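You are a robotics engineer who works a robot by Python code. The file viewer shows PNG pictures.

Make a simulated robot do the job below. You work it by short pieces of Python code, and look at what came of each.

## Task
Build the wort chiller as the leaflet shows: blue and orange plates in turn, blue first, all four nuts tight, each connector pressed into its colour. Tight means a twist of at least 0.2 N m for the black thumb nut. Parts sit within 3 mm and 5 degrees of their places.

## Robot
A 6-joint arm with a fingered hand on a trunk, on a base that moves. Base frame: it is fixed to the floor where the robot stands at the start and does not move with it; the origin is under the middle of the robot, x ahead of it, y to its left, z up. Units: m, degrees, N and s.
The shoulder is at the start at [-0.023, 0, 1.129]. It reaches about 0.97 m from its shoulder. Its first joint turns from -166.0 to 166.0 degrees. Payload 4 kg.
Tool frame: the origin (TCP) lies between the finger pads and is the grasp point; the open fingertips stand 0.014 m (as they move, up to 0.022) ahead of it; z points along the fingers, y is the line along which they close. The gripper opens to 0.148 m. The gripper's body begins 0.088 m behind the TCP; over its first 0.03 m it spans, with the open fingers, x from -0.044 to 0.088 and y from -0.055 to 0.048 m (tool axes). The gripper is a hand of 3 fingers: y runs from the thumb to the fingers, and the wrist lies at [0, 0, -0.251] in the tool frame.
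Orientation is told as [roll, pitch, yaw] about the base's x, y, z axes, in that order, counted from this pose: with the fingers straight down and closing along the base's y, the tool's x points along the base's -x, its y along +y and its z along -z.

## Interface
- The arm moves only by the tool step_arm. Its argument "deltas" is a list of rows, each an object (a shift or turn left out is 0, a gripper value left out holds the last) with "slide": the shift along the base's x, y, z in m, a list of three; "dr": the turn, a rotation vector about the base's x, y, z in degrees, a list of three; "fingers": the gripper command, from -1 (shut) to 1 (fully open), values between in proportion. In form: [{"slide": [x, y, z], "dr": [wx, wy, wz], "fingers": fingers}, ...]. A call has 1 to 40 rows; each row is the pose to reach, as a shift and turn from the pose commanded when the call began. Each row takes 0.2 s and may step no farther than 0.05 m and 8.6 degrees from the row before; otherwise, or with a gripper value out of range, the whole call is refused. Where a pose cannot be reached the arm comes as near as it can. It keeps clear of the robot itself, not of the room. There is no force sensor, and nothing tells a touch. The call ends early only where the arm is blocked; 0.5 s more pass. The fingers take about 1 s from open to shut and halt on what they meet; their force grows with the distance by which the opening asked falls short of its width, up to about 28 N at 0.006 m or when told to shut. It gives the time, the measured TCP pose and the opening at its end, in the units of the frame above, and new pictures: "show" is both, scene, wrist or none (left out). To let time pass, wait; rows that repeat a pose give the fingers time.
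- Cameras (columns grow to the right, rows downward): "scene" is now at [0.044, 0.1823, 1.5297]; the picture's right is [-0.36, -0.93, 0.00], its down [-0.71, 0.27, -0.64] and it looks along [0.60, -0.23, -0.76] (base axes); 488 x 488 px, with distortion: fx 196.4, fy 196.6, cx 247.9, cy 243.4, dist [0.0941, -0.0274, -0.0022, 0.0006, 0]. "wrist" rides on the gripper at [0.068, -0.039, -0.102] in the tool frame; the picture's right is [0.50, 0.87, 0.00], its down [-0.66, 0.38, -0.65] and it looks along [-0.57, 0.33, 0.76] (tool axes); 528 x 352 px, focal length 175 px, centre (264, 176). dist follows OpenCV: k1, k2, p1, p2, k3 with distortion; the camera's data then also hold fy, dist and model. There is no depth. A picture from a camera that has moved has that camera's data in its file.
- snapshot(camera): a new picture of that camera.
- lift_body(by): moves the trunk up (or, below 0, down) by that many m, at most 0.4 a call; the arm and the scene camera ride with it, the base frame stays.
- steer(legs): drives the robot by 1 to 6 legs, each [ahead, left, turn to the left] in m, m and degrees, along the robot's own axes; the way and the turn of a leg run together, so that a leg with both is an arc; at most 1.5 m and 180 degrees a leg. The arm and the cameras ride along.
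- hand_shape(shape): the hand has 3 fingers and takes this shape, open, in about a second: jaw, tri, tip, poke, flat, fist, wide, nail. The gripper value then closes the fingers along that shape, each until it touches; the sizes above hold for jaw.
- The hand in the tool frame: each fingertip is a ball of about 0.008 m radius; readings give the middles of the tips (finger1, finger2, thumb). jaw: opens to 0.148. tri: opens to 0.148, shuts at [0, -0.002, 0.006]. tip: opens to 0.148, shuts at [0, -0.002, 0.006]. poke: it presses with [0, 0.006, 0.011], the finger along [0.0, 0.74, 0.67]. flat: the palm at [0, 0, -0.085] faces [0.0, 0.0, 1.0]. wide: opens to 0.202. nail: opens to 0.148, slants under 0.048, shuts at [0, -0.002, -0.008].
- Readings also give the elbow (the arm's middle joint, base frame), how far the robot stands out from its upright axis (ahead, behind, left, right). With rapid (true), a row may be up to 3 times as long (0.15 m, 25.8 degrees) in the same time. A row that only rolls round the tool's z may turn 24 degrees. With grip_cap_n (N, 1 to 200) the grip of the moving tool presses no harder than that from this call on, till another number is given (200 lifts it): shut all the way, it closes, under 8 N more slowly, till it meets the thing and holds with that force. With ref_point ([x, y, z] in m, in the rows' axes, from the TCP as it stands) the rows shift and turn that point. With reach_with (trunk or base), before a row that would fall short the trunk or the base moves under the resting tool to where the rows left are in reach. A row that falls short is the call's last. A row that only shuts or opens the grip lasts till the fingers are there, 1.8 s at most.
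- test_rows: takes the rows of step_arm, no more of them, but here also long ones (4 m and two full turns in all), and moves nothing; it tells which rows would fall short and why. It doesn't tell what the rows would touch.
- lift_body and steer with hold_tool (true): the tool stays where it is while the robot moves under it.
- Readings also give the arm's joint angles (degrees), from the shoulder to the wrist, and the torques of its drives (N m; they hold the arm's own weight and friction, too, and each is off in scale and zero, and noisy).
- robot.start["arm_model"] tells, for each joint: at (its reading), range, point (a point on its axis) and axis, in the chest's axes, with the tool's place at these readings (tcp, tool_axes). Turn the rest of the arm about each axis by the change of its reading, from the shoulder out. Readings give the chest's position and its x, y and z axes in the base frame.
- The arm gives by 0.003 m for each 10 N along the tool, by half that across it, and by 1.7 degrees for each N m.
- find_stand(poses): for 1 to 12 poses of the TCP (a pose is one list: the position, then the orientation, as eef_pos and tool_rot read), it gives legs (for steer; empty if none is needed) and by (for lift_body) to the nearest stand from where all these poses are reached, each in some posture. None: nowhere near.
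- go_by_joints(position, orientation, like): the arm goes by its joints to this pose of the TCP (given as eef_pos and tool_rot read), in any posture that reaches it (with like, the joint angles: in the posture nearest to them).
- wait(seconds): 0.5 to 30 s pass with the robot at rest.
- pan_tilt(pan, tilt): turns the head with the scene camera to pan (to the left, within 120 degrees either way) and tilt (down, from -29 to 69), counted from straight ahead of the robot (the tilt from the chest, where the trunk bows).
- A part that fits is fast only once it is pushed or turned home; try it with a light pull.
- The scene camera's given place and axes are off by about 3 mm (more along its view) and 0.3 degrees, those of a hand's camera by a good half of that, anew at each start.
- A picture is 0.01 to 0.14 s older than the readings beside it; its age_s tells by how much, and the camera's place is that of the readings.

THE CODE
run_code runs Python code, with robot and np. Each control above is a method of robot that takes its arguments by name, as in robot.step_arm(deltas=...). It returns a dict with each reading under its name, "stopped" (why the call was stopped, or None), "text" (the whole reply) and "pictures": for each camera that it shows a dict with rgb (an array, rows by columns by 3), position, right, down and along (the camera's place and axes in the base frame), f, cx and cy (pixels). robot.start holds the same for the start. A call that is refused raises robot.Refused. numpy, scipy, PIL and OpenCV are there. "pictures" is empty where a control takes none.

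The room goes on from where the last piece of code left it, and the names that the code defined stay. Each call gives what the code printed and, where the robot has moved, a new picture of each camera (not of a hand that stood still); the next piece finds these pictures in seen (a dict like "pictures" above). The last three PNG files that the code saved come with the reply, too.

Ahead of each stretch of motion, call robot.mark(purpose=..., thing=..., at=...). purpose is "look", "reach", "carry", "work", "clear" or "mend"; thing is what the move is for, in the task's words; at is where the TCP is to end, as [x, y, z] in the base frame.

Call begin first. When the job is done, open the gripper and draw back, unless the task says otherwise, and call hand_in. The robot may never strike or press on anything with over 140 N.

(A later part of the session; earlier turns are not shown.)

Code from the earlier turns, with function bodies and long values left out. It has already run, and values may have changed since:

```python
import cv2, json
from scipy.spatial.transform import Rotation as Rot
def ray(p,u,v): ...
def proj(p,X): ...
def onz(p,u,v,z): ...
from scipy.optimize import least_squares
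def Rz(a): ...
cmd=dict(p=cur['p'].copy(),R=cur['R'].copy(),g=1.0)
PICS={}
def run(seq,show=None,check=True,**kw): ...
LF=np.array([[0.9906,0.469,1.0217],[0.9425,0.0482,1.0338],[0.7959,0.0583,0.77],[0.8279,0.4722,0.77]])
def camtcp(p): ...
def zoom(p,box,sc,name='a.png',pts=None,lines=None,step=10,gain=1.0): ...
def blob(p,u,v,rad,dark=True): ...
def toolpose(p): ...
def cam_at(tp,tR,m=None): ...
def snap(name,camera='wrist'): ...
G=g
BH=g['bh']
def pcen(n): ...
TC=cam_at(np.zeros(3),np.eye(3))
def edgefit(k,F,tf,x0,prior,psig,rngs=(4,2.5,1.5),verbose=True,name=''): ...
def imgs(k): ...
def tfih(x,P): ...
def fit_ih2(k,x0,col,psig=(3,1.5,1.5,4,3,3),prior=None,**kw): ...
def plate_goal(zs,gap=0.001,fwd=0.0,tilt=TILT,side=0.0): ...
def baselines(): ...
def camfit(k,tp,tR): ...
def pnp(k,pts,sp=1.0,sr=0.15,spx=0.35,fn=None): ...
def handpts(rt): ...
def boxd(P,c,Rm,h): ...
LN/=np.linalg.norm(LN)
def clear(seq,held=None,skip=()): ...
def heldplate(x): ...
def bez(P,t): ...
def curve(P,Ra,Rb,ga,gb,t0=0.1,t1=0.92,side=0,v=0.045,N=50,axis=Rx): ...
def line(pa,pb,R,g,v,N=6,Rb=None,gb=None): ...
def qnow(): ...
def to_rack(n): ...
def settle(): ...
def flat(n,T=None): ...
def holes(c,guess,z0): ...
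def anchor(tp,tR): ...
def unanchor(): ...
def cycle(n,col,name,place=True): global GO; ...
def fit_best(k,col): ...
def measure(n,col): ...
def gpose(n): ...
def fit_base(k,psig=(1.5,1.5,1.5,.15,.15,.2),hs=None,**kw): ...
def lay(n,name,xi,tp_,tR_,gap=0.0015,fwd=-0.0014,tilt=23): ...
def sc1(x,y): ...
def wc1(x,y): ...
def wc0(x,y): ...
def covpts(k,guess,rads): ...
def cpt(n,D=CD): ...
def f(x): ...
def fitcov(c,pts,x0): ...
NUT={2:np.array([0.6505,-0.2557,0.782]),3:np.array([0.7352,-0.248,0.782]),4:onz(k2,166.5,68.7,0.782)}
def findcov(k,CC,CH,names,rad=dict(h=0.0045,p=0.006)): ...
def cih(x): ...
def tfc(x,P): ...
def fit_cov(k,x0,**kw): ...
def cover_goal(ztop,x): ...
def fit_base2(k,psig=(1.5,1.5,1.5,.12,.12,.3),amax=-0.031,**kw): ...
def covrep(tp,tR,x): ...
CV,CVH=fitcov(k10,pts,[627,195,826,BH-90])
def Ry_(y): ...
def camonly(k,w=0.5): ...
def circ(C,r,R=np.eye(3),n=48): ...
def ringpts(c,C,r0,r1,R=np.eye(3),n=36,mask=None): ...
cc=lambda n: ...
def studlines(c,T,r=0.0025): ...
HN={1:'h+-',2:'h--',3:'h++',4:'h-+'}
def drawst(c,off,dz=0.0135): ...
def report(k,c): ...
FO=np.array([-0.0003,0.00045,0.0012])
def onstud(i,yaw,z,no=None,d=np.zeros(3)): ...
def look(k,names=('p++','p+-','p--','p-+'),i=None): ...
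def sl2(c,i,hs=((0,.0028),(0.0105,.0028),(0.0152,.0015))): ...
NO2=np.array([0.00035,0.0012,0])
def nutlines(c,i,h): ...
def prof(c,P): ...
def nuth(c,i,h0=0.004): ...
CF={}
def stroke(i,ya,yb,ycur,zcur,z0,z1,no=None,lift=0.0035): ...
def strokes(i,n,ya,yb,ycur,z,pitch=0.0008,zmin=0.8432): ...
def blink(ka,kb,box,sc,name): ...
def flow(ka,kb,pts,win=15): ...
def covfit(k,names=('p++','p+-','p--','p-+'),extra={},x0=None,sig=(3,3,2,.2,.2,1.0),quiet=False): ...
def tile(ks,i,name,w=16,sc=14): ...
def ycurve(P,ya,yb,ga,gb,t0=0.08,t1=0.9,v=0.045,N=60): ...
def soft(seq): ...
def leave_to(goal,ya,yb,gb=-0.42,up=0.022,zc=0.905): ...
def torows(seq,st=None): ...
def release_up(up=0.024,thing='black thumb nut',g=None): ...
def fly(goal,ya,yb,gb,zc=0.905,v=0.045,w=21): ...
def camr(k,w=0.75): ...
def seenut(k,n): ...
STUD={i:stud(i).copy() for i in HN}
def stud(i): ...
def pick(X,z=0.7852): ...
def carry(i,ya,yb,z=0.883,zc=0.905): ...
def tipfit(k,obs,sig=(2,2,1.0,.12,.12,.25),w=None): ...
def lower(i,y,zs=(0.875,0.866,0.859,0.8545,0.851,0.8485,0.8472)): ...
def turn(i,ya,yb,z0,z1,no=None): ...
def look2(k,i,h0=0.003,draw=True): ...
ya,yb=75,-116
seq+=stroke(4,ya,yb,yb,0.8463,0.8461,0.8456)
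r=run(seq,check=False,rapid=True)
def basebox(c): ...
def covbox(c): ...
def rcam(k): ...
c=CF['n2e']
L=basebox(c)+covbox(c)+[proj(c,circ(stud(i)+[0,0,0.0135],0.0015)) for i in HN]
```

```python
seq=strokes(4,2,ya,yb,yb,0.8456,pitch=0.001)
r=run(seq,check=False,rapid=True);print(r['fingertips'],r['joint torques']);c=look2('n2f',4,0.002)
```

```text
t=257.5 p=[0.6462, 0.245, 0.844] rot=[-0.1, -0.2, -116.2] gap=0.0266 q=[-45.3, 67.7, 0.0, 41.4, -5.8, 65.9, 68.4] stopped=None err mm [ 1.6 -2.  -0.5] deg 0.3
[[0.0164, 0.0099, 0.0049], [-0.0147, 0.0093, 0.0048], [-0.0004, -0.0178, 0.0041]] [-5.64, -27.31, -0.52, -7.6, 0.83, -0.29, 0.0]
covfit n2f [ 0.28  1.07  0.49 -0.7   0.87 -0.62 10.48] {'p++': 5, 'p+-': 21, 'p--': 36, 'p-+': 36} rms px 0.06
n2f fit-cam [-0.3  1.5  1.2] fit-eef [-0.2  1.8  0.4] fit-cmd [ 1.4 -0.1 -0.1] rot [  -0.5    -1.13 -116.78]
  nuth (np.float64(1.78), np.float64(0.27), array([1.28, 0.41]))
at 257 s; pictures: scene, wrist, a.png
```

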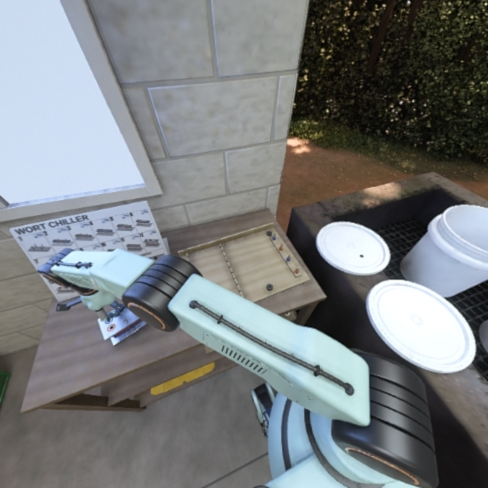

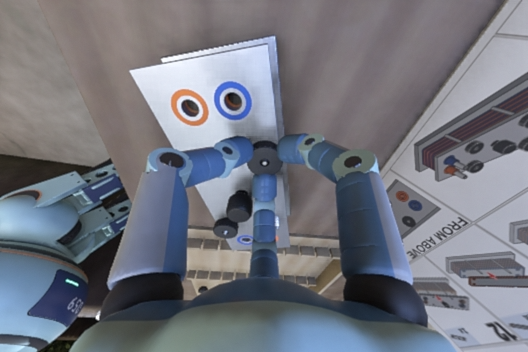

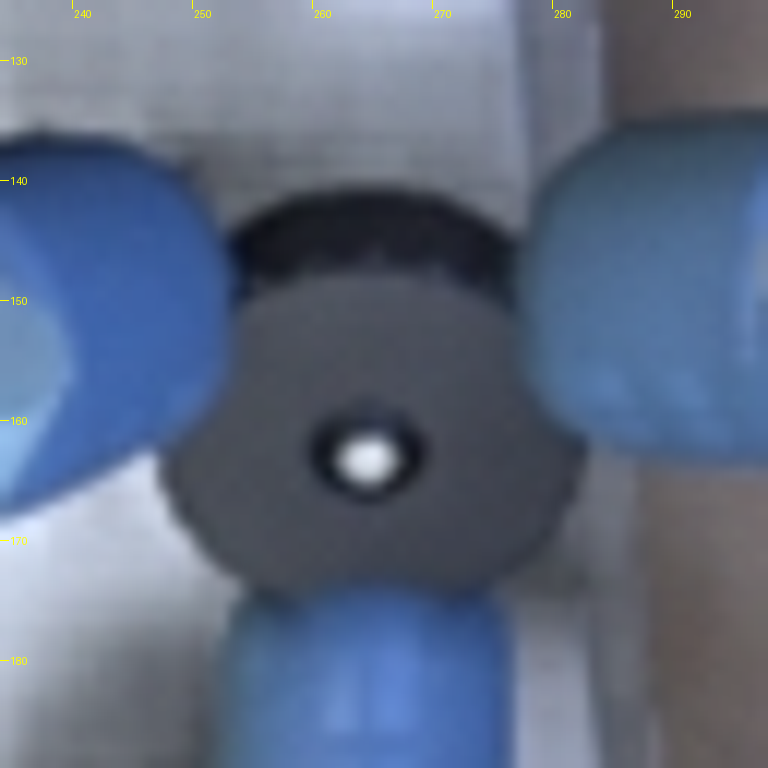

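```python
def one(i,ya,yb,z,k,ycur=None,cap=None,h0=0.001,zmin=0.8420):
    seq=strokes(i,1,ya,yb,yb if ycur is None else ycur,z,pitch=0.001,zmin=zmin)
    kw={} if cap is None else dict(grip_cap_n=cap)
    r=run(seq,check=False,rapid=True,**kw);print(r['fingertips'],r['joint torques']);c=look2(k,i,h0);return r
r=one(4,ya,yb,0.8445,'n2g')
```

```text
t=261.7 p=[0.6465, 0.2448, 0.8433] rot=[-0.1, 0.0, -115.9] gap=0.0275 q=[-45.3, 67.5, 0.0, 42.0, -5.7, 65.3, 68.1] stopped=None err mm [ 1.9 -2.2 -0.7] deg 0.14
[[0.0159, 0.0102, 0.0039], [-0.0153, 0.0097, 0.004], [-0.0002, -0.0168, 0.004]] [-3.36, -25.72, -0.87, -6.32, 0.25, 0.17, -0.02]
covfit n2g [ 0.04  1.33  0.35 -0.47  0.43 -0.47 10.47] {'p+-': 25, 'p--': 36, 'p-+': 36} rms px 0.04
n2g fit-cam [-0.3  1.5  0.1] fit-eef [-0.7  2.3  0.8] fit-cmd [1.2 0.2 0.1] rot [  -0.25   -0.62 -116.45]
  nuth (np.float64(1.23), np.float64(0.21), array([1.27, 0.77]))
at 262 s; pictures: scene, wrist, a.png
```

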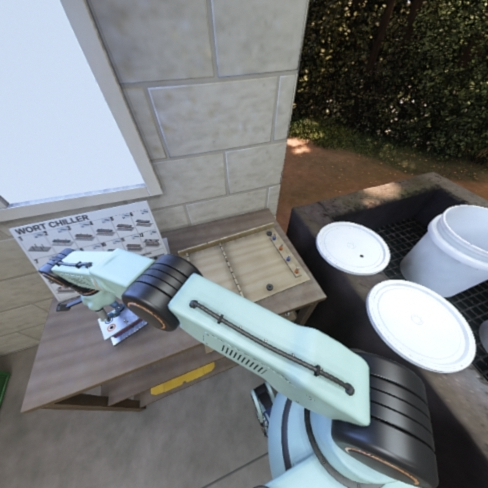

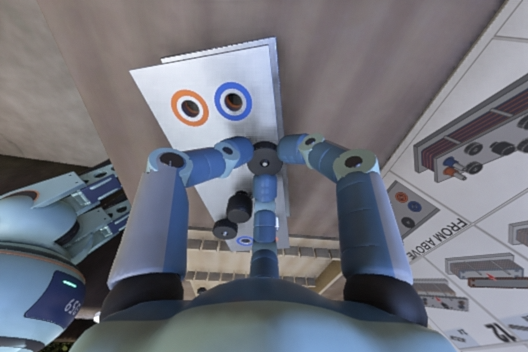

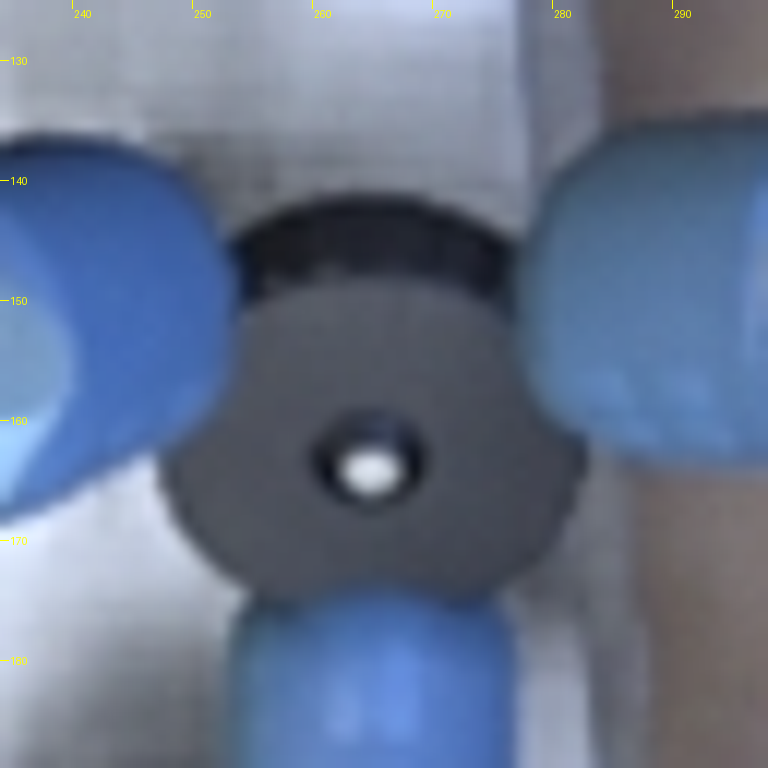

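```python
r=one(4,ya,yb,0.8438,'n2h')
```

```text
t=266.0 p=[0.6454, 0.2457, 0.8429] rot=[0.1, -0.1, -115.9] gap=0.0267 q=[-45.3, 67.5, 0.0, 42.0, -6.0, 65.4, 68.1] stopped=None err mm [ 0.8 -1.3 -0.4] deg 0.17
[[0.015, 0.0109, 0.0043], [-0.0142, 0.0092, 0.0051], [0.0002, -0.0183, 0.0035]] [-5.03, -25.61, -0.72, -6.03, 0.78, 0.42, 0.04]
covfit n2h [ 1.01  0.96  1.61 -0.37  0.13 -0.36 10.47] {'p+-': 27, 'p--': 36, 'p-+': 36} rms px 0.05
n2h fit-cam [0.6 2.1 1.7] fit-eef [0.8 1.  1.7] fit-cmd [ 1.6 -0.2  1.4] rot [   0.12   -0.44 -116.32]
  nuth (np.float64(0.88), np.float64(0.28), array([0.98, 1.07]))
at 266 s; pictures: scene, wrist, a.png
```

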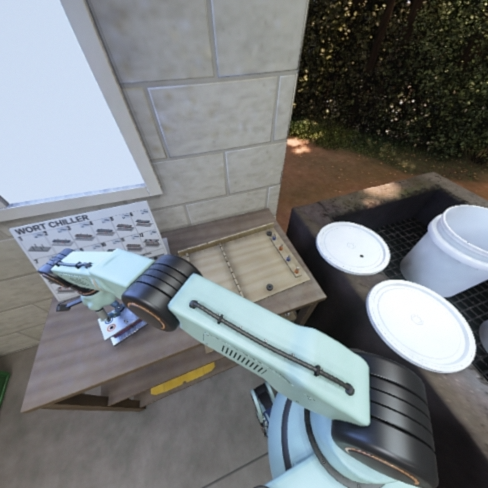

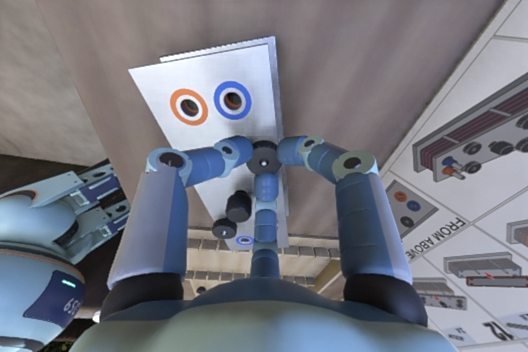

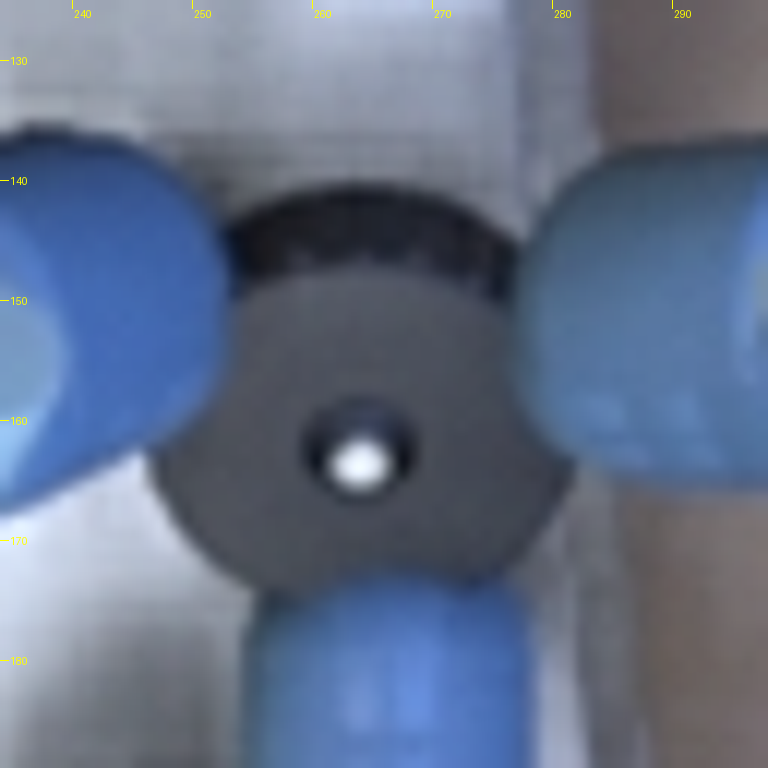

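```python
seq=stroke(4,-20,-68,yb,cmd['p'][2],0.8420,0.8419,lift=0.004)
r=run(seq,check=False,rapid=True,grip_cap_n=22);print(r['fingertips'],r['joint torques']);c=look2('n2i',4,0.001)
```

```text
t=268.4 p=[0.647, 0.2441, 0.8409] rot=[-0.2, 0.1, -67.6] gap=0.0271 q=[-45.2, 67.8, 0.0, 41.6, -5.7, 65.5, 19.6] stopped=None err mm [ 2.1 -1.9 -1. ] deg 0.46
[[0.0158, 0.0091, 0.0043], [-0.0129, 0.012, 0.0034], [-0.0005, -0.0173, 0.0034]] [-6.03, -24.87, -0.69, -5.61, 0.92, 0.68, 0.05]
covfit n2i [ 0.59  0.93  1.38 -0.41 -0.1  -0.46 10.48] {'p++': 4, 'p--': 36, 'p-+': 34} rms px 0.07
n2i fit-cam [0.  1.5 0.8] fit-eef [-0.2  1.6  2.2] fit-cmd [ 1.9 -0.3  1.2] rot [ -0.15  -0.38 -68.23]
  nuth (np.float64(0.74), np.float64(0.25), array([0.8, 2. ]))
at 268 s; pictures: scene, wrist, a.png
```

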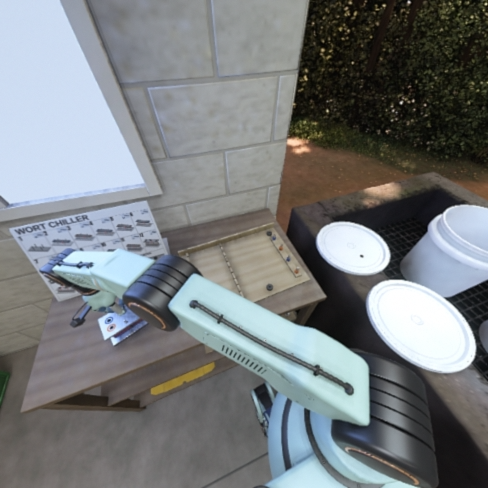

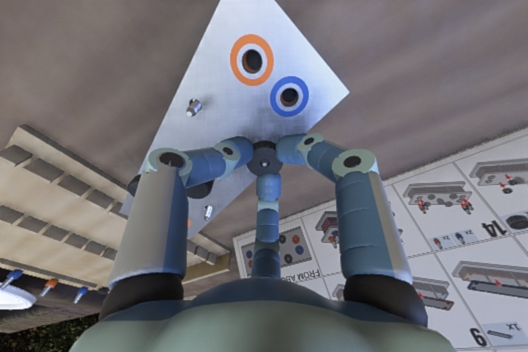

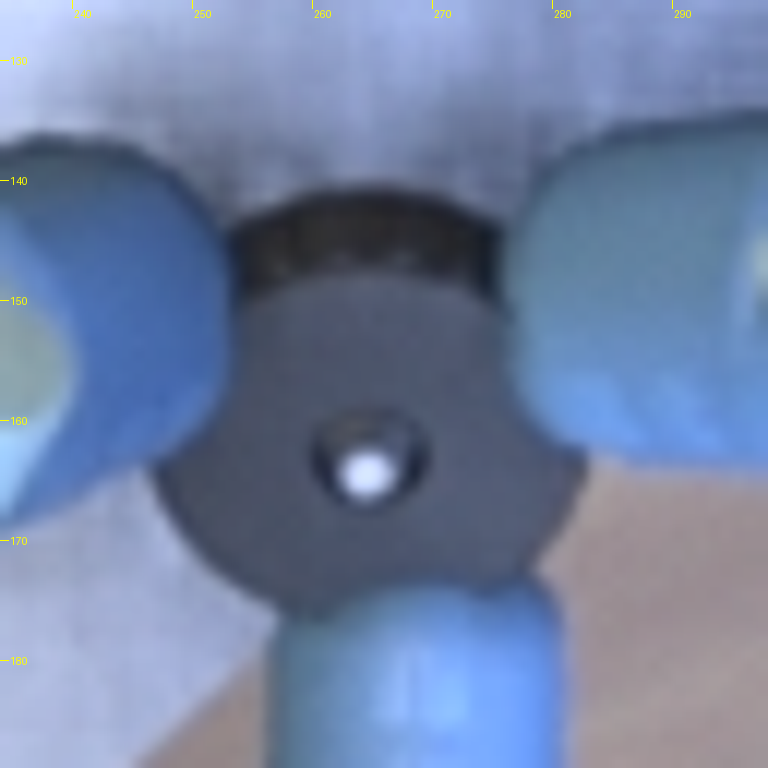

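```python
seq=turn(4,-68,-116,0.8419,0.8418)
r=run(seq,check=False,rapid=True);print(r['fingertips'],r['joint torques']);c=look2('n2j',4,0.001)
blink('n2h','n2j',(214,125,314,205),7,'b.png')
```

```text
t=269.3 p=[0.6464, 0.2438, 0.8404] rot=[0.0, -0.3, -115.6] gap=0.0271 q=[-45.3, 67.9, 0.0, 41.5, -6.0, 65.7, 67.7] stopped=None err mm [ 1.8 -3.2 -1.4] deg 0.5
[[0.0152, 0.0097, 0.0034], [-0.0125, 0.0103, 0.0042], [-0.0005, -0.0173, 0.0034]] [-6.34, -25.56, -0.77, -6.25, 1.13, -0.12, 0.1]
covfit n2j [ 0.58  1.    1.79 -0.36  0.18 -0.15 10.46] {'p+-': 28, 'p--': 36, 'p-+': 36} rms px 0.05
n2j fit-cam [0.9 1.8 2.3] fit-eef [-0.5  2.2  2.2] fit-cmd [ 1.3 -1.   0.8] rot [   0.05   -0.58 -115.91]
  nuth (np.float64(0.71), np.float64(0.28), array([1.04, 1.22]))
at 269 s; pictures: scene, wrist, a.png, b.png
```

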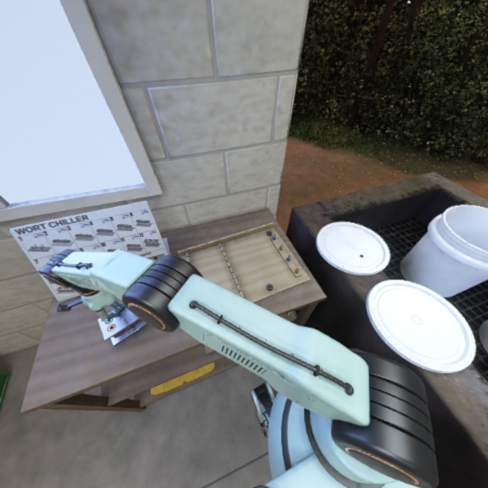

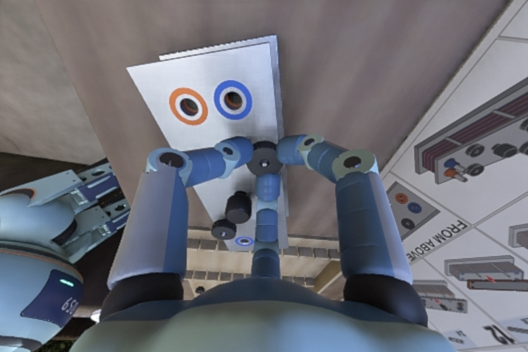

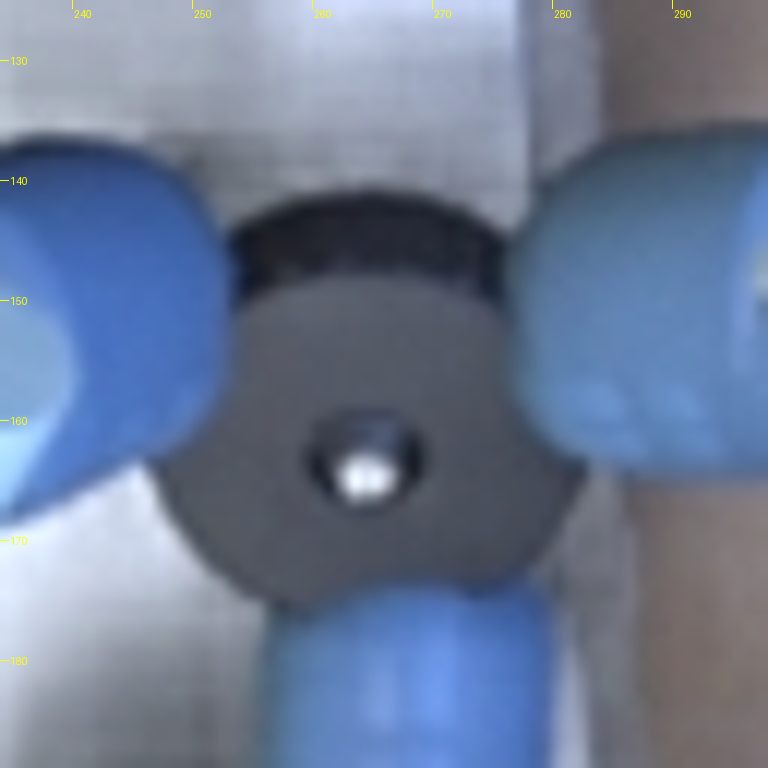

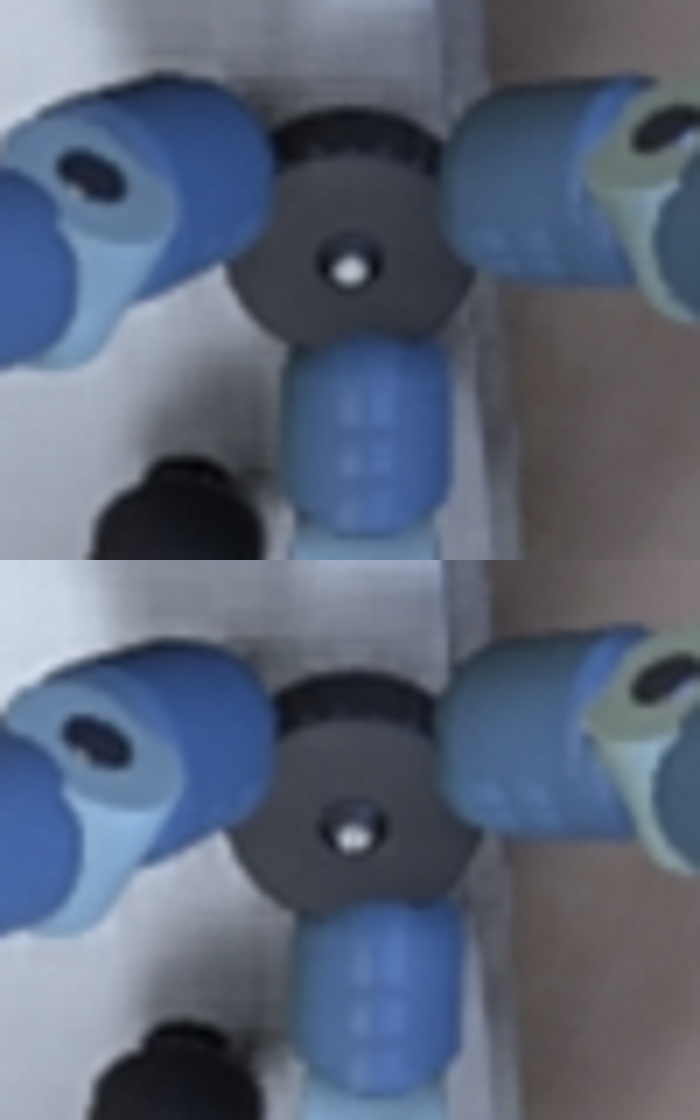

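```python
def gray(k):return cv2.cvtColor(PICS[k]['rgb'],cv2.COLOR_RGB2GRAY)
def planeflow(ka,kb,regions,ref):
    """camera motion from features on known planes (static), returns cam of kb given cam of ka"""
    ca=ref;X=[];U=[]
    for box,fn in regions:
        m=np.zeros((352,528),np.uint8);m[box[1]:box[3],box[0]:box[2]]=255
        p=cv2.goodFeaturesToTrack(gray(ka),40,0.03,6,mask=m)
        q,st,er=cv2.calcOpticalFlowPyrLK(gray(ka),gray(kb),p,None,winSize=(11,11),maxLevel=1)
        for a,b,s in zip(p[:,0],q[:,0],st[:,0]):
            if s and np.linalg.norm(a-b)<6:X.append(fn(ca,a[0]+.5,a[1]+.5));U.append(b+.5)
    X=np.array(X);U=np.array(U)
    def pose(x):return ca['tp']+x[:3]/1000,Rot.from_rotvec(x[3:],degrees=True).as_matrix()@ca['tR']
    r=least_squares(lambda x:np.r_[((proj(cam_at(*pose(x)),X)-U)/0.2).ravel(),x/np.array([3,3,3,.5,.5,.5])],np.zeros(6),loss='cauchy')
    c=cam_at(*pose(r.x));c['tp'],c['tR']=pose(r.x);c['rgb']=PICS[kb]['rgb'];print(kb,'cam motion',r.x.round(2),len(X),np.median(np.abs(r.fun[:-6])*0.2).round(2));return c
def onleaf(c,u,v):
    o,d=ray(c,u,v);return o+d*((LF.mean(0)-o)@LN)/(d@LN)
ref=rcam('n2e')
regs=[((400,20,525,200),onleaf),((392,180,520,300),onleaf),((192,232,212,275),lambda c,u,v:onz(c,u,v,0.78)),((295,235,338,280),lambda c,u,v:onz(c,u,v,0.78)),((60,200,130,260),lambda c,u,v:onz(c,u,v,0.35))]
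for kb in('n2f','n2g','n2h','n2j'):
    c=planeflow('n2e',kb,regs[:4],ref)
    print('   readings',(((rcam(kb)['tp']-ref['tp'])*1000).round(1)))
    pts=[(276.5,36.5),(162.5,58)];fl=flow('n2e',kb,[(u-.5,v-.5) for u,v in pts],9)
    print('   base corners moved',[((onz(c,*(np.array(p)+f),0.7765)-onz(ref,*p,0.7765))[:2]*1000).round(1) for p,f in zip(pts,fl)])
    T=stud(4)+[0,0,0.0135];b=blob(c,264.5,164,3.2,dark=False);print('   t4',((onz(c,*b[:2],T[2])-T)*1000).round(1))
b=blob(ref,266,163,3.2,dark=False);print('ref t4',((onz(ref,*b[:2],T[2])-T)*1000).round(1))
```

```text
n2f cam motion [ 1.1   0.2  -1.21 -0.14  0.08 -0.08] 89 0.26
   readings [ 2.3  0.2 -1.1]
   base corners moved [array([-0.2, -0. ]), array([0.6, 0.3])]
   t4 [-0.2 -1.8  0. ]
n2g cam motion [ 1.1   0.58 -1.9   0.13 -0.04  0.14] 95 0.15
   readings [ 2.4  0.3 -1.1]
   base corners moved [array([-0.,  0.]), array([0.5, 0.3])]
   t4 [-0.  -1.8  0. ]
n2h cam motion [ 1.65  0.19 -2.09 -0.04 -0.29  0.28] 95 0.17
   readings [ 1.6  0.3 -1.8]
   base corners moved [array([0.2, 0.1]), array([0.9, 0.4])]
   t4 [-0.2 -1.5  0. ]
n2j cam motion [ 1.33 -0.77 -3.68 -0.13  0.01  0.72] 96 0.06
   readings [ 1.8 -0.9 -4.4]
   base corners moved [array([-0.1, -0.1]), array([-0.1, -0. ])]
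   t4 [-0.2 -2.3  0. ]
ref t4 [-0.2 -2.2  0. ]
at 269 s; pictures: none, as the robot has not moved
```

```python
PF={'n2e':ref}
for kb in('n2f','n2g','n2h','n2j'):PF[kb]=planeflow('n2e',kb,regs[:4],ref)
def coverworld(k,cw):
    cf=CF[k];Rr=cw['tR']@cf['tR'].T;f=lambda X:cw['tp']+Rr@(X-cf['tp'])
    return [round(float(f(cc(HN[i]))[2]-CV[2])*1000,2) for i in HN],((f(CV)-CV)*1000).round(2),Rot.from_matrix(Rr).as_rotvec(degrees=True).round(2)
for k in PF:print(k,coverworld(k,PF[k]))
# tip height over the nut's top from the picture alone
for k in PF:
    c=PF[k];g=c['rgb'].astype(float).mean(2);b=blob(c,264.5,164,3.2,dark=False)
    u=b[0];vs=np.linspace(142,152,101);pr=np.mean([prof(c,np.c_[np.full(101,u+du),vs+du*du/30]) for du in np.linspace(-5,5,11)],0)
    lo,hi=pr[10:25].mean(),pr[-15:].mean();ve=vs[20]+(vs[-1]-vs[20])*np.clip((hi-pr[20:])/(hi-lo),0,1).mean()
    print(k,b,round(ve,2),round(b[1]-ve,2))
```

```text
n2f cam motion [ 1.1   0.2  -1.21 -0.14  0.08 -0.08] 89 0.26
n2g cam motion [ 1.1   0.58 -1.9   0.13 -0.04  0.14] 95 0.15
n2h cam motion [ 1.65  0.19 -2.09 -0.04 -0.29  0.28] 95 0.17
n2j cam motion [ 1.33 -0.77 -3.68 -0.13  0.01  0.72] 96 0.06
n2e ([-1.11, -0.16, 0.21, 1.16], array([-0.37, -1.57,  0.03]), array([ 0.86, -1.14,  0.64]))
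n2f ([-1.21, -0.6, -0.29, 0.33], array([-0.48, -1.28, -0.44]), array([ 0.57, -0.8 ,  0.61]))
n2g ([-1.24, -0.63, -0.66, -0.06], array([-0.47, -1.2 , -0.65]), array([ 0.49, -0.47,  0.5 ]))
n2h ([-1.57, -1.17, -1.19, -0.79], array([-0.4 , -1.25, -1.18]), array([ 0.32, -0.31,  0.5 ]))
n2j ([-1.04, -0.57, -0.83, -0.36], array([-0.46, -1.49, -0.7 ]), array([ 0.33, -0.13,  0.54]))
n2e (np.float64(266.15), np.float64(162.72), np.float64(17.6)) 147.22 15.5
n2f (np.float64(264.68), np.float64(163.31), np.float64(12.5)) 147.0 16.31
n2g (np.float64(264.91), np.float64(164.28), np.float64(11.9)) 147.6 16.68
n2h (np.float64(264.05), np.float64(163.7), np.float64(12.6)) 146.65 17.05
n2j (np.float64(264.51), np.float64(164.79), np.float64(12.9)) 147.43 17.36
at 269 s; pictures: none, as the robot has not moved
```

```python
r=release_up(0.026);print(r['joint torques'])
snap('n2k');c=CF['n2k']=covfit('n2k',sig=(3,3,3,1,1,1));report('n2k',c);print(nuth(c,4,0.001))
zoom(c,(150,20,330,260),4,'b.png',gain=1.2)
robot.mark(purpose='reach',thing='black thumb nut',at=[float(NUT[1][0]),float(NUT[1][1]),0.786])
seq,Q=fly(np.r_[NUT[1][:2],0.815]+FO,-116,62,-0.42,zc=0.915);print(len(seq),Q[-1].round(1),clear(seq));print([(round(float(p[1]),3),round(float(p[2]),3)) for p,R,g in seq])
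r=run(seq,rapid=True)
X=seenut('n3a',1)
```

```text
t=270.4 p=[0.6445, 0.2462, 0.8676] rot=[0.0, -0.2, -115.8] gap=0.0298 q=[-45.5, 65.5, 0.0, 42.1, -5.8, 67.5, 68.0] stopped=None err mm [-0.1 -0.8 -0.2] deg 0.28
[-3.48, -25.45, -0.78, -7.25, 0.1, 0.14, -0.02]
covfit n2k [ 0.83  0.91  2.05 -0.32 -0.03 -0.38 10.47] {'p+-': 28, 'p--': 36, 'p-+': 36} rms px 0.05
n2k fit-cam [0.6 1.6 2.5] fit-eef [1.  0.9 2. ] fit-cmd [0.9 0.2 1.8] rot [   0.15   -0.4  -116.28]
(np.float64(0.58), np.float64(0.19), array([0.84, 1.05]))
15 [   6.2   32.8  125.1    3.1   14.8 -166.5] stud:25 stud:42 stud:42 stud:45 stack:73 racks:91 racks:89 racks:85 racks:80 racks:73 racks:63 racks:64 table:55 table:43 table:39
[(0.227, 0.88), (0.185, 0.89), (0.143, 0.895), (0.1, 0.898), (0.057, 0.898), (0.014, 0.898), (-0.029, 0.896), (-0.072, 0.892), (-0.114, 0.887), (-0.157, 0.88), (-0.198, 0.869), (-0.237, 0.855), (-0.272, 0.832), (-0.281, 0.82), (-0.284, 0.816)]
t=273.9 p=[0.4985, -0.2845, 0.816] rot=[-0.1, 0.0, 62.0] gap=0.0427 q=[6.4, 32.8, 0.0, 125.1, 3.0, 14.7, -166.6] stopped=None err mm [ 1.3 -1.  -0.2] deg 0.1
nut 1 (np.float64(263.85), np.float64(142.64), np.float64(38.0)) [ 0.4981 -0.2836  0.782 ] was [ 0.4975 -0.284   0.782 ]
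at 274 s; pictures: scene, wrist, b.png, a.png
```

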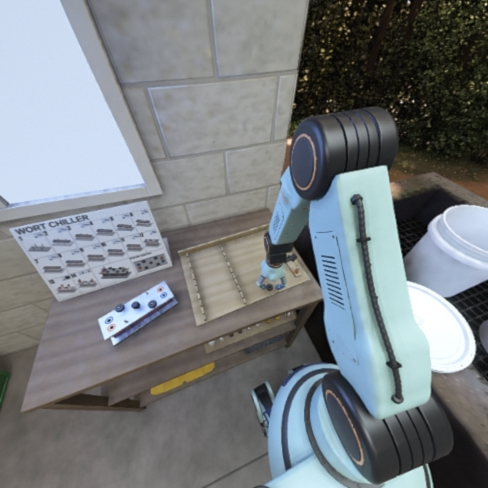

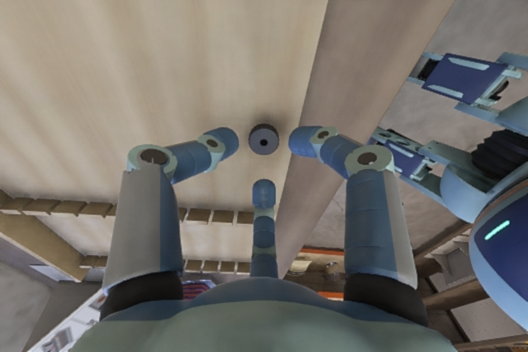

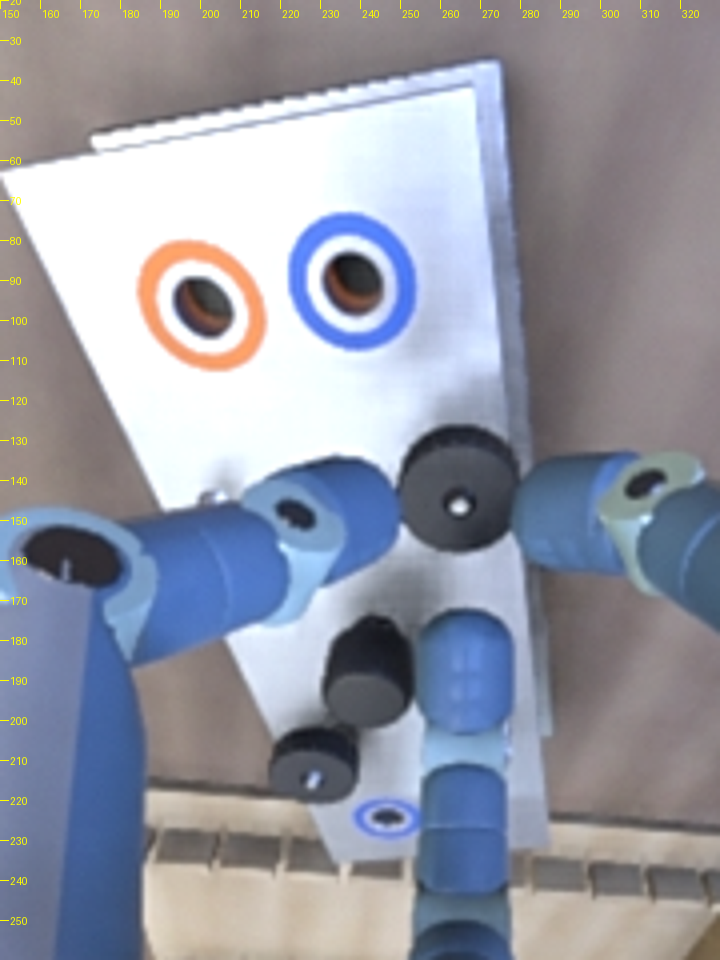

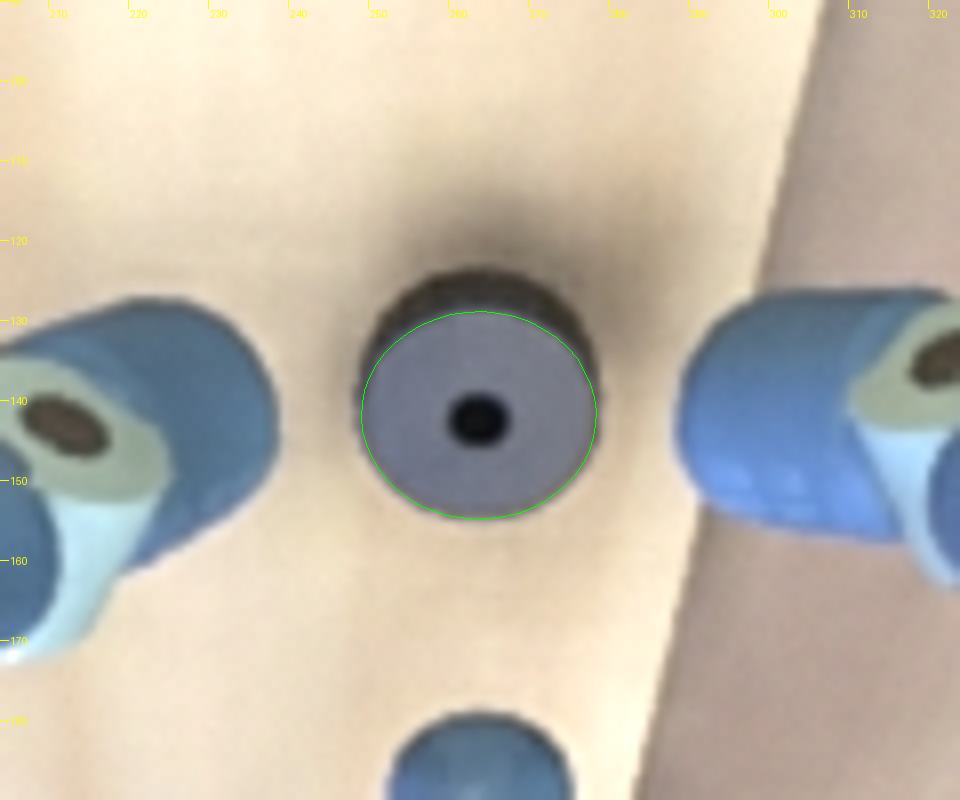

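```python
r=pick(np.array([0.4978,-0.2838]))
c=snap('n3b');b=blob(c,265.4,161.8,7);print(b,c['tp'])
zoom(c,(234,125,298,189),12,'c.png',gain=1.6)
if 0.019<r['finger_gap']<0.026 and abs(b[0]-265.6)<1.5 and abs(b[1]-162)<1.5:
    seq=carry(2,62,119);print([(round(float(p[1]),3),round(float(p[2]),3)) for p,R,g in seq])
    r=run(seq);print(r['fingertips'])
    snap('n3c');c=rcam('n3c');print(blob(c,265.6,161.8,7))
    L=[]
    for i in HN:L+=sl2(c,i,((0.0103,.0028),(0.0135,.0015)))
    zoom(c,(244,118,284,170),20,'a.png',lines=L,step=4)
    zoom(c,(130,0,400,240),4,'b.png',lines=L,step=20)
```

```text
t=276.2 p=[0.4983, -0.2852, 0.7865] rot=[-0.1, 0.1, 62.0] gap=0.0234 q=[6.3, 37.4, 0.0, 123.9, 3.7, 11.3, -167.2] stopped=None err mm [-0.  -1.7  0.1] deg 0.14
[[0.0148, 0.0089, 0.0044], [-0.0169, 0.0097, 0.0045], [0.0007, -0.017, 0.0051]] [-0.63, -17.14, -0.57, -2.11, 0.08, 0.03, -0.07]
(np.float64(263.98), np.float64(164.76), np.float64(56.6)) [ 0.4984 -0.2848  0.7862]
at 276 s; pictures: scene, wrist, c.png
```

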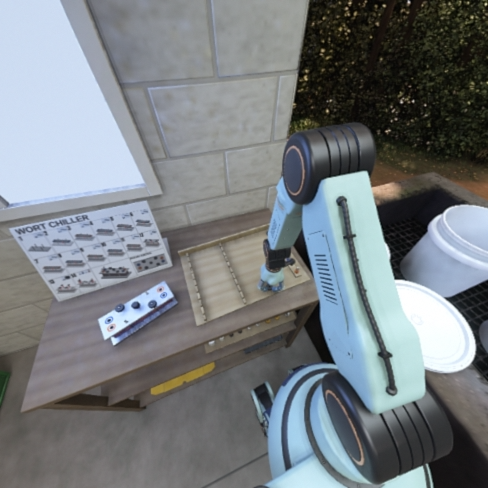

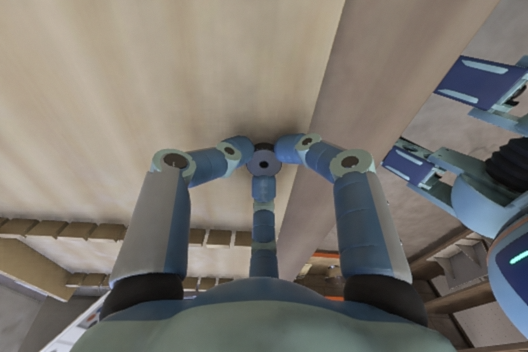

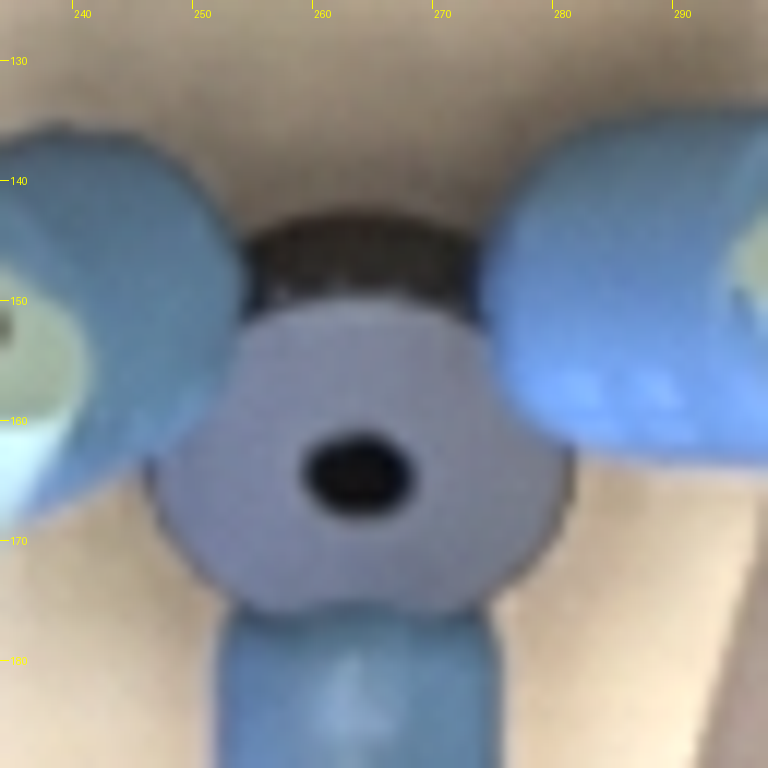

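```python
def tipcen(T):
    T=np.array(T)[:,:2];A=2*(T[1:]-T[0]);return np.linalg.solve(A,(T[1:]**2).sum(1)-(T[0]**2).sum())
def inhand(k,u=264.5,v=163):
    ct=dict(TC,rgb=PICS[k]['rgb']);b=blob(ct,u,v,7);print('hole',b,[(onz(ct,*b[:2],z)*1000).round(2) for z in(0.003,0.0035,0.004,0.0045)],'tips',(tipcen(PICS[k]['tips'])*1000).round(2))
inhand('n3b');inhand('n2c');inhand('n1e')
NO=np.array([-0.001,0.0012,0])
seq=carry(2,62,119);print([(round(float(p[1]),3),round(float(p[2]),3)) for p,R,g in seq])
r=run(seq);print(r['fingertips'])
snap('n3c');c=rcam('n3c');inhand('n3c')
L=[]
for i in HN:L+=sl2(c,i,((0.0103,.0028),(0.0135,.0015)))
zoom(c,(244,118,284,170),20,'a.png',lines=L,step=4)
zoom(c,(100,0,400,240),4,'b.png',lines=L,step=20)
```

```text
hole (np.float64(263.97), np.float64(164.73), np.float64(48.3)) [array([-1.66,  1.32,  3.  ]), array([-1.99,  1.51,  3.5 ]), array([-2.32,  1.7 ,  4.  ]), array([-2.65,  1.89,  4.5 ])] tips [-1.26  0.86]
hole (np.float64(265.9), np.float64(161.88), np.float64(48.9)) [array([1.38, 1.25, 3.  ]), array([1.06, 1.43, 3.5 ]), array([0.75, 1.62, 4.  ]), array([0.44, 1.81, 4.5 ])] tips [1.81 0.7 ]
hole (np.float64(266.11), np.float64(161.96), np.float64(49.7)) [array([1.39, 1.42, 3.  ]), array([1.08, 1.61, 3.5 ]), array([0.77, 1.8 , 4.  ]), array([0.45, 1.98, 4.5 ])] tips [0.09 1.01]
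17 [ -47.9   53.9   64.2   -6.5   57.1 -163.1] table:15 table:26 table:51 racks:70 racks:63 racks:70 racks:77 racks:83 racks:86 racks:88 stack:83 stud:63 stud:41 stud:44 stud:33 stud:31 stud:31
[(-0.284, 0.792), (-0.284, 0.803), (-0.274, 0.828), (-0.24, 0.853), (-0.201, 0.867), (-0.16, 0.877), (-0.119, 0.884), (-0.077, 0.89), (-0.036, 0.893), (0.006, 0.895), (0.048, 0.896), (0.09, 0.896), (0.132, 0.895), (0.174, 0.891), (0.215, 0.886), (0.229, 0.884), (0.234, 0.883)]
t=280.1 p=[0.59, 0.2327, 0.8829] rot=[0.0, 0.0, 119.0] gap=0.0233 q=[-47.8, 53.6, 0.0, 64.6, -6.4, 56.9, -163.2] stopped=None err mm [-0.7 -1.  -0.1] deg 0.0
[[0.0148, 0.0089, 0.0044], [-0.0169, 0.0097, 0.0045], [0.0007, -0.017, 0.0051]]
hole (np.float64(263.91), np.float64(164.63), np.float64(50.5)) [array([-1.6 ,  1.24,  3.  ]), array([-1.93,  1.42,  3.5 ]), array([-2.26,  1.61,  4.  ]), array([-2.59,  1.8 ,  4.5 ])] tips [-1.26  0.86]
at 280 s; pictures: scene, wrist, a.png, b.png
```

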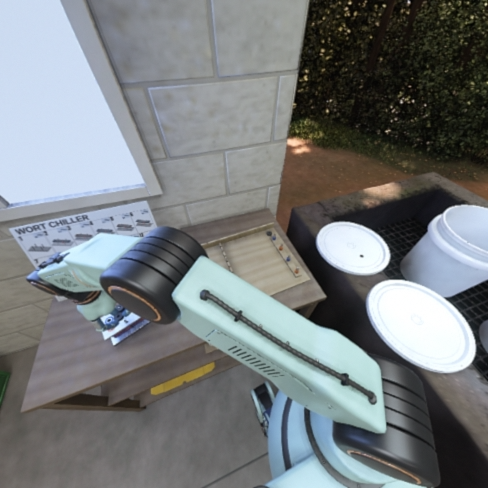

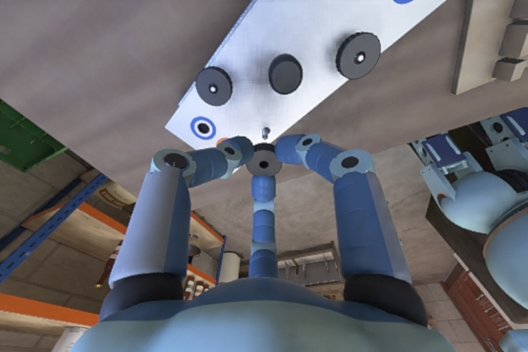

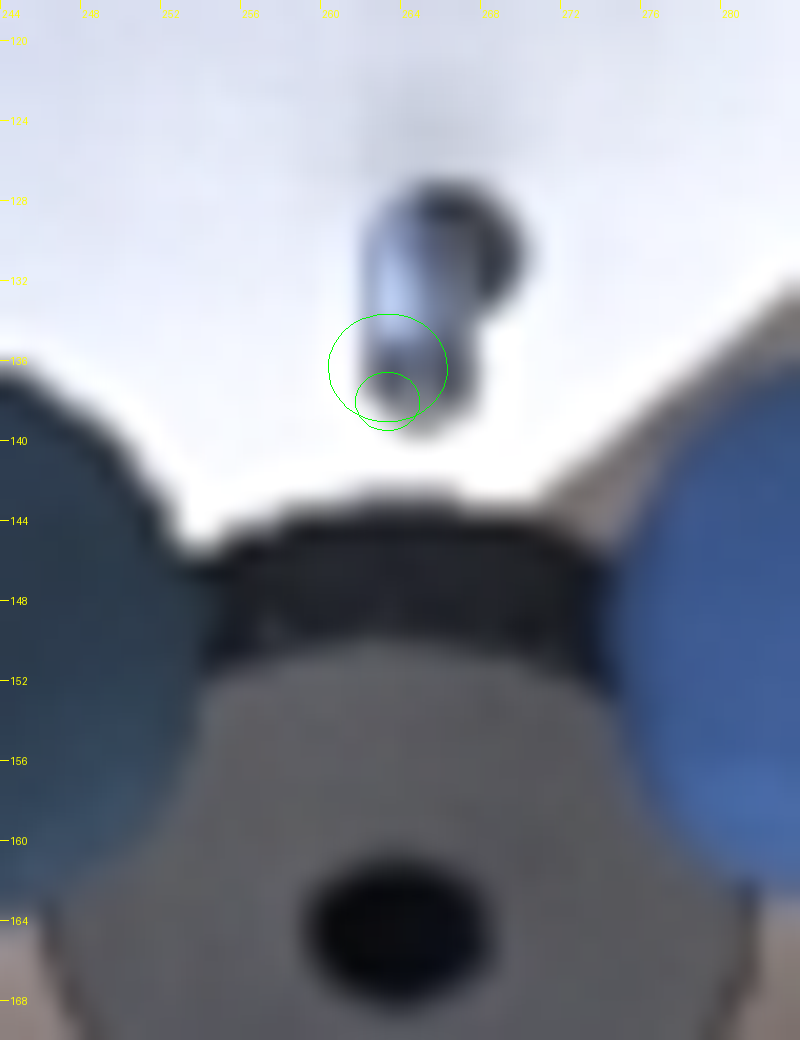

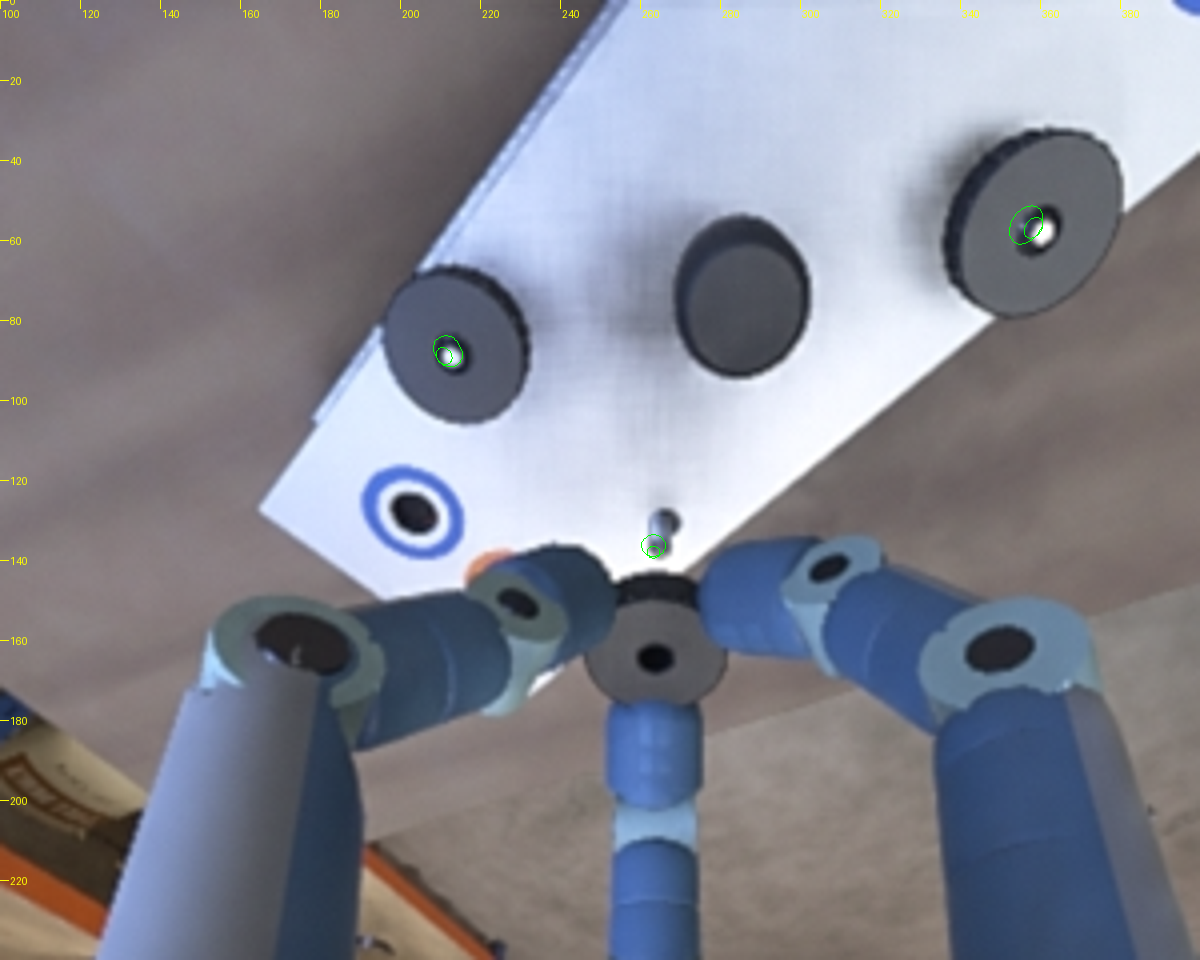

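```python
STUD[4]=STUD[4]-np.array([-0.0004,0.0001,0])
b1=blob(c,360.3,58,4,dark=False);b4=blob(c,212.5,89,3.2,dark=False);print(b1,b4)
c=tipfit('n3c',{1:b1[:2],4:b4[:2],2:(265.0,138.6)})
print(c['tp'],cmd['p'])
```

```text
(np.float64(360.79), np.float64(58.21), np.float64(22.3)) (np.float64(212.93), np.float64(89.34), np.float64(15.8))
tipfit [ 0.99  0.95 -0.01  0.01  0.    0.08] [-0.1 -0.1  0.  -0.1  0.1  0.2]
n3c fit-cam [0.9 1.3 0.8] fit-eef [1.  1.7 0.9] fit-cmd [0.3 0.7 0.8] rot [ -0.01  -0.04 119.06]
[0.591  0.2344 0.8838] [0.5907 0.2337 0.883 ]
at 280 s; pictures: none, as the robot has not moved
```

```python
DS={1:np.zeros(3),2:np.array([-0.0008,-0.00085,0]),3:np.zeros(3),4:np.array([-0.0006,-0.0012,0])}
def onstud(i,yaw,z,no=None):
    R=Ry_(yaw);p=stud(i)+DS[i]-R@(NO if no is None else no);p[2]=z;return p,R
NO=np.array([-0.0016,0.00125,0])
r=lower(2,119,zs=(0.875,0.866,0.859,0.854,0.850,0.8475,0.846));snap('n3d');c=rcam('n3d')
zoom(c,(234,125,298,189),12,'a.png',gain=1.3)
def tipedge(k,u=264.5,v=163):
    c=rcam(k);b=blob(c,u,v,3.2,dark=False)
    vs=np.linspace(b[1]-22,b[1]-11,111);pr=np.mean([prof(c,np.c_[np.full(111,b[0]+du),vs+du*du/30]) for du in np.linspace(-5,5,11)],0)
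    j=np.argmin(pr[:70]);j=max(j,int(np.argmax(np.gradient(pr)))-25);lo,hi=pr[max(0,j-5):j+5].mean(),pr[-12:].mean();ve=vs[j]+(vs[-1]-vs[j])*np.clip((hi-pr[j:])/(hi-lo),0,1).mean()
    return round(float(b[1]-ve),2),tuple(map(float,b))
print([tipedge(k) for k in('n2d','n2e','n2f','n2j','n1h','n1l','n1n','n3d')])
```

```text
t=282.0 p=[0.5907, 0.2329, 0.8457] rot=[-0.2, -0.1, 119.0] gap=0.0234 q=[-47.4, 56.7, 0.0, 65.0, -6.6, 53.2, -163.2] stopped=None err mm [ 0.5  0.5 -0.3] deg 0.22
[[0.0148, 0.0089, 0.0044], [-0.0169, 0.0097, 0.0045], [0.0007, -0.017, 0.0051]] [-1.88, -22.56, -0.8, -4.41, -0.14, 0.62, -0.09]
Traceback (most recent call last):
  File "code119", line 12, in <module>
    print([tipedge(k) for k in('n2d','n2e','n2f','n2j','n1h','n1l','n1n','n3d')])
           ~~~~~~~^^^
  File "code119", line 9, in tipedge
    vs=np.linspace(b[1]-22,b[1]-11,111);pr=np.mean([prof(c,np.c_[np.full(111,b[0]+du),vs+du*du/30]) for du in np.linspace(-5,5,11)],0)
                   ~^^^
TypeError: 'NoneType' object is not subscriptable
at 282 s; pictures: scene, wrist, a.png
```

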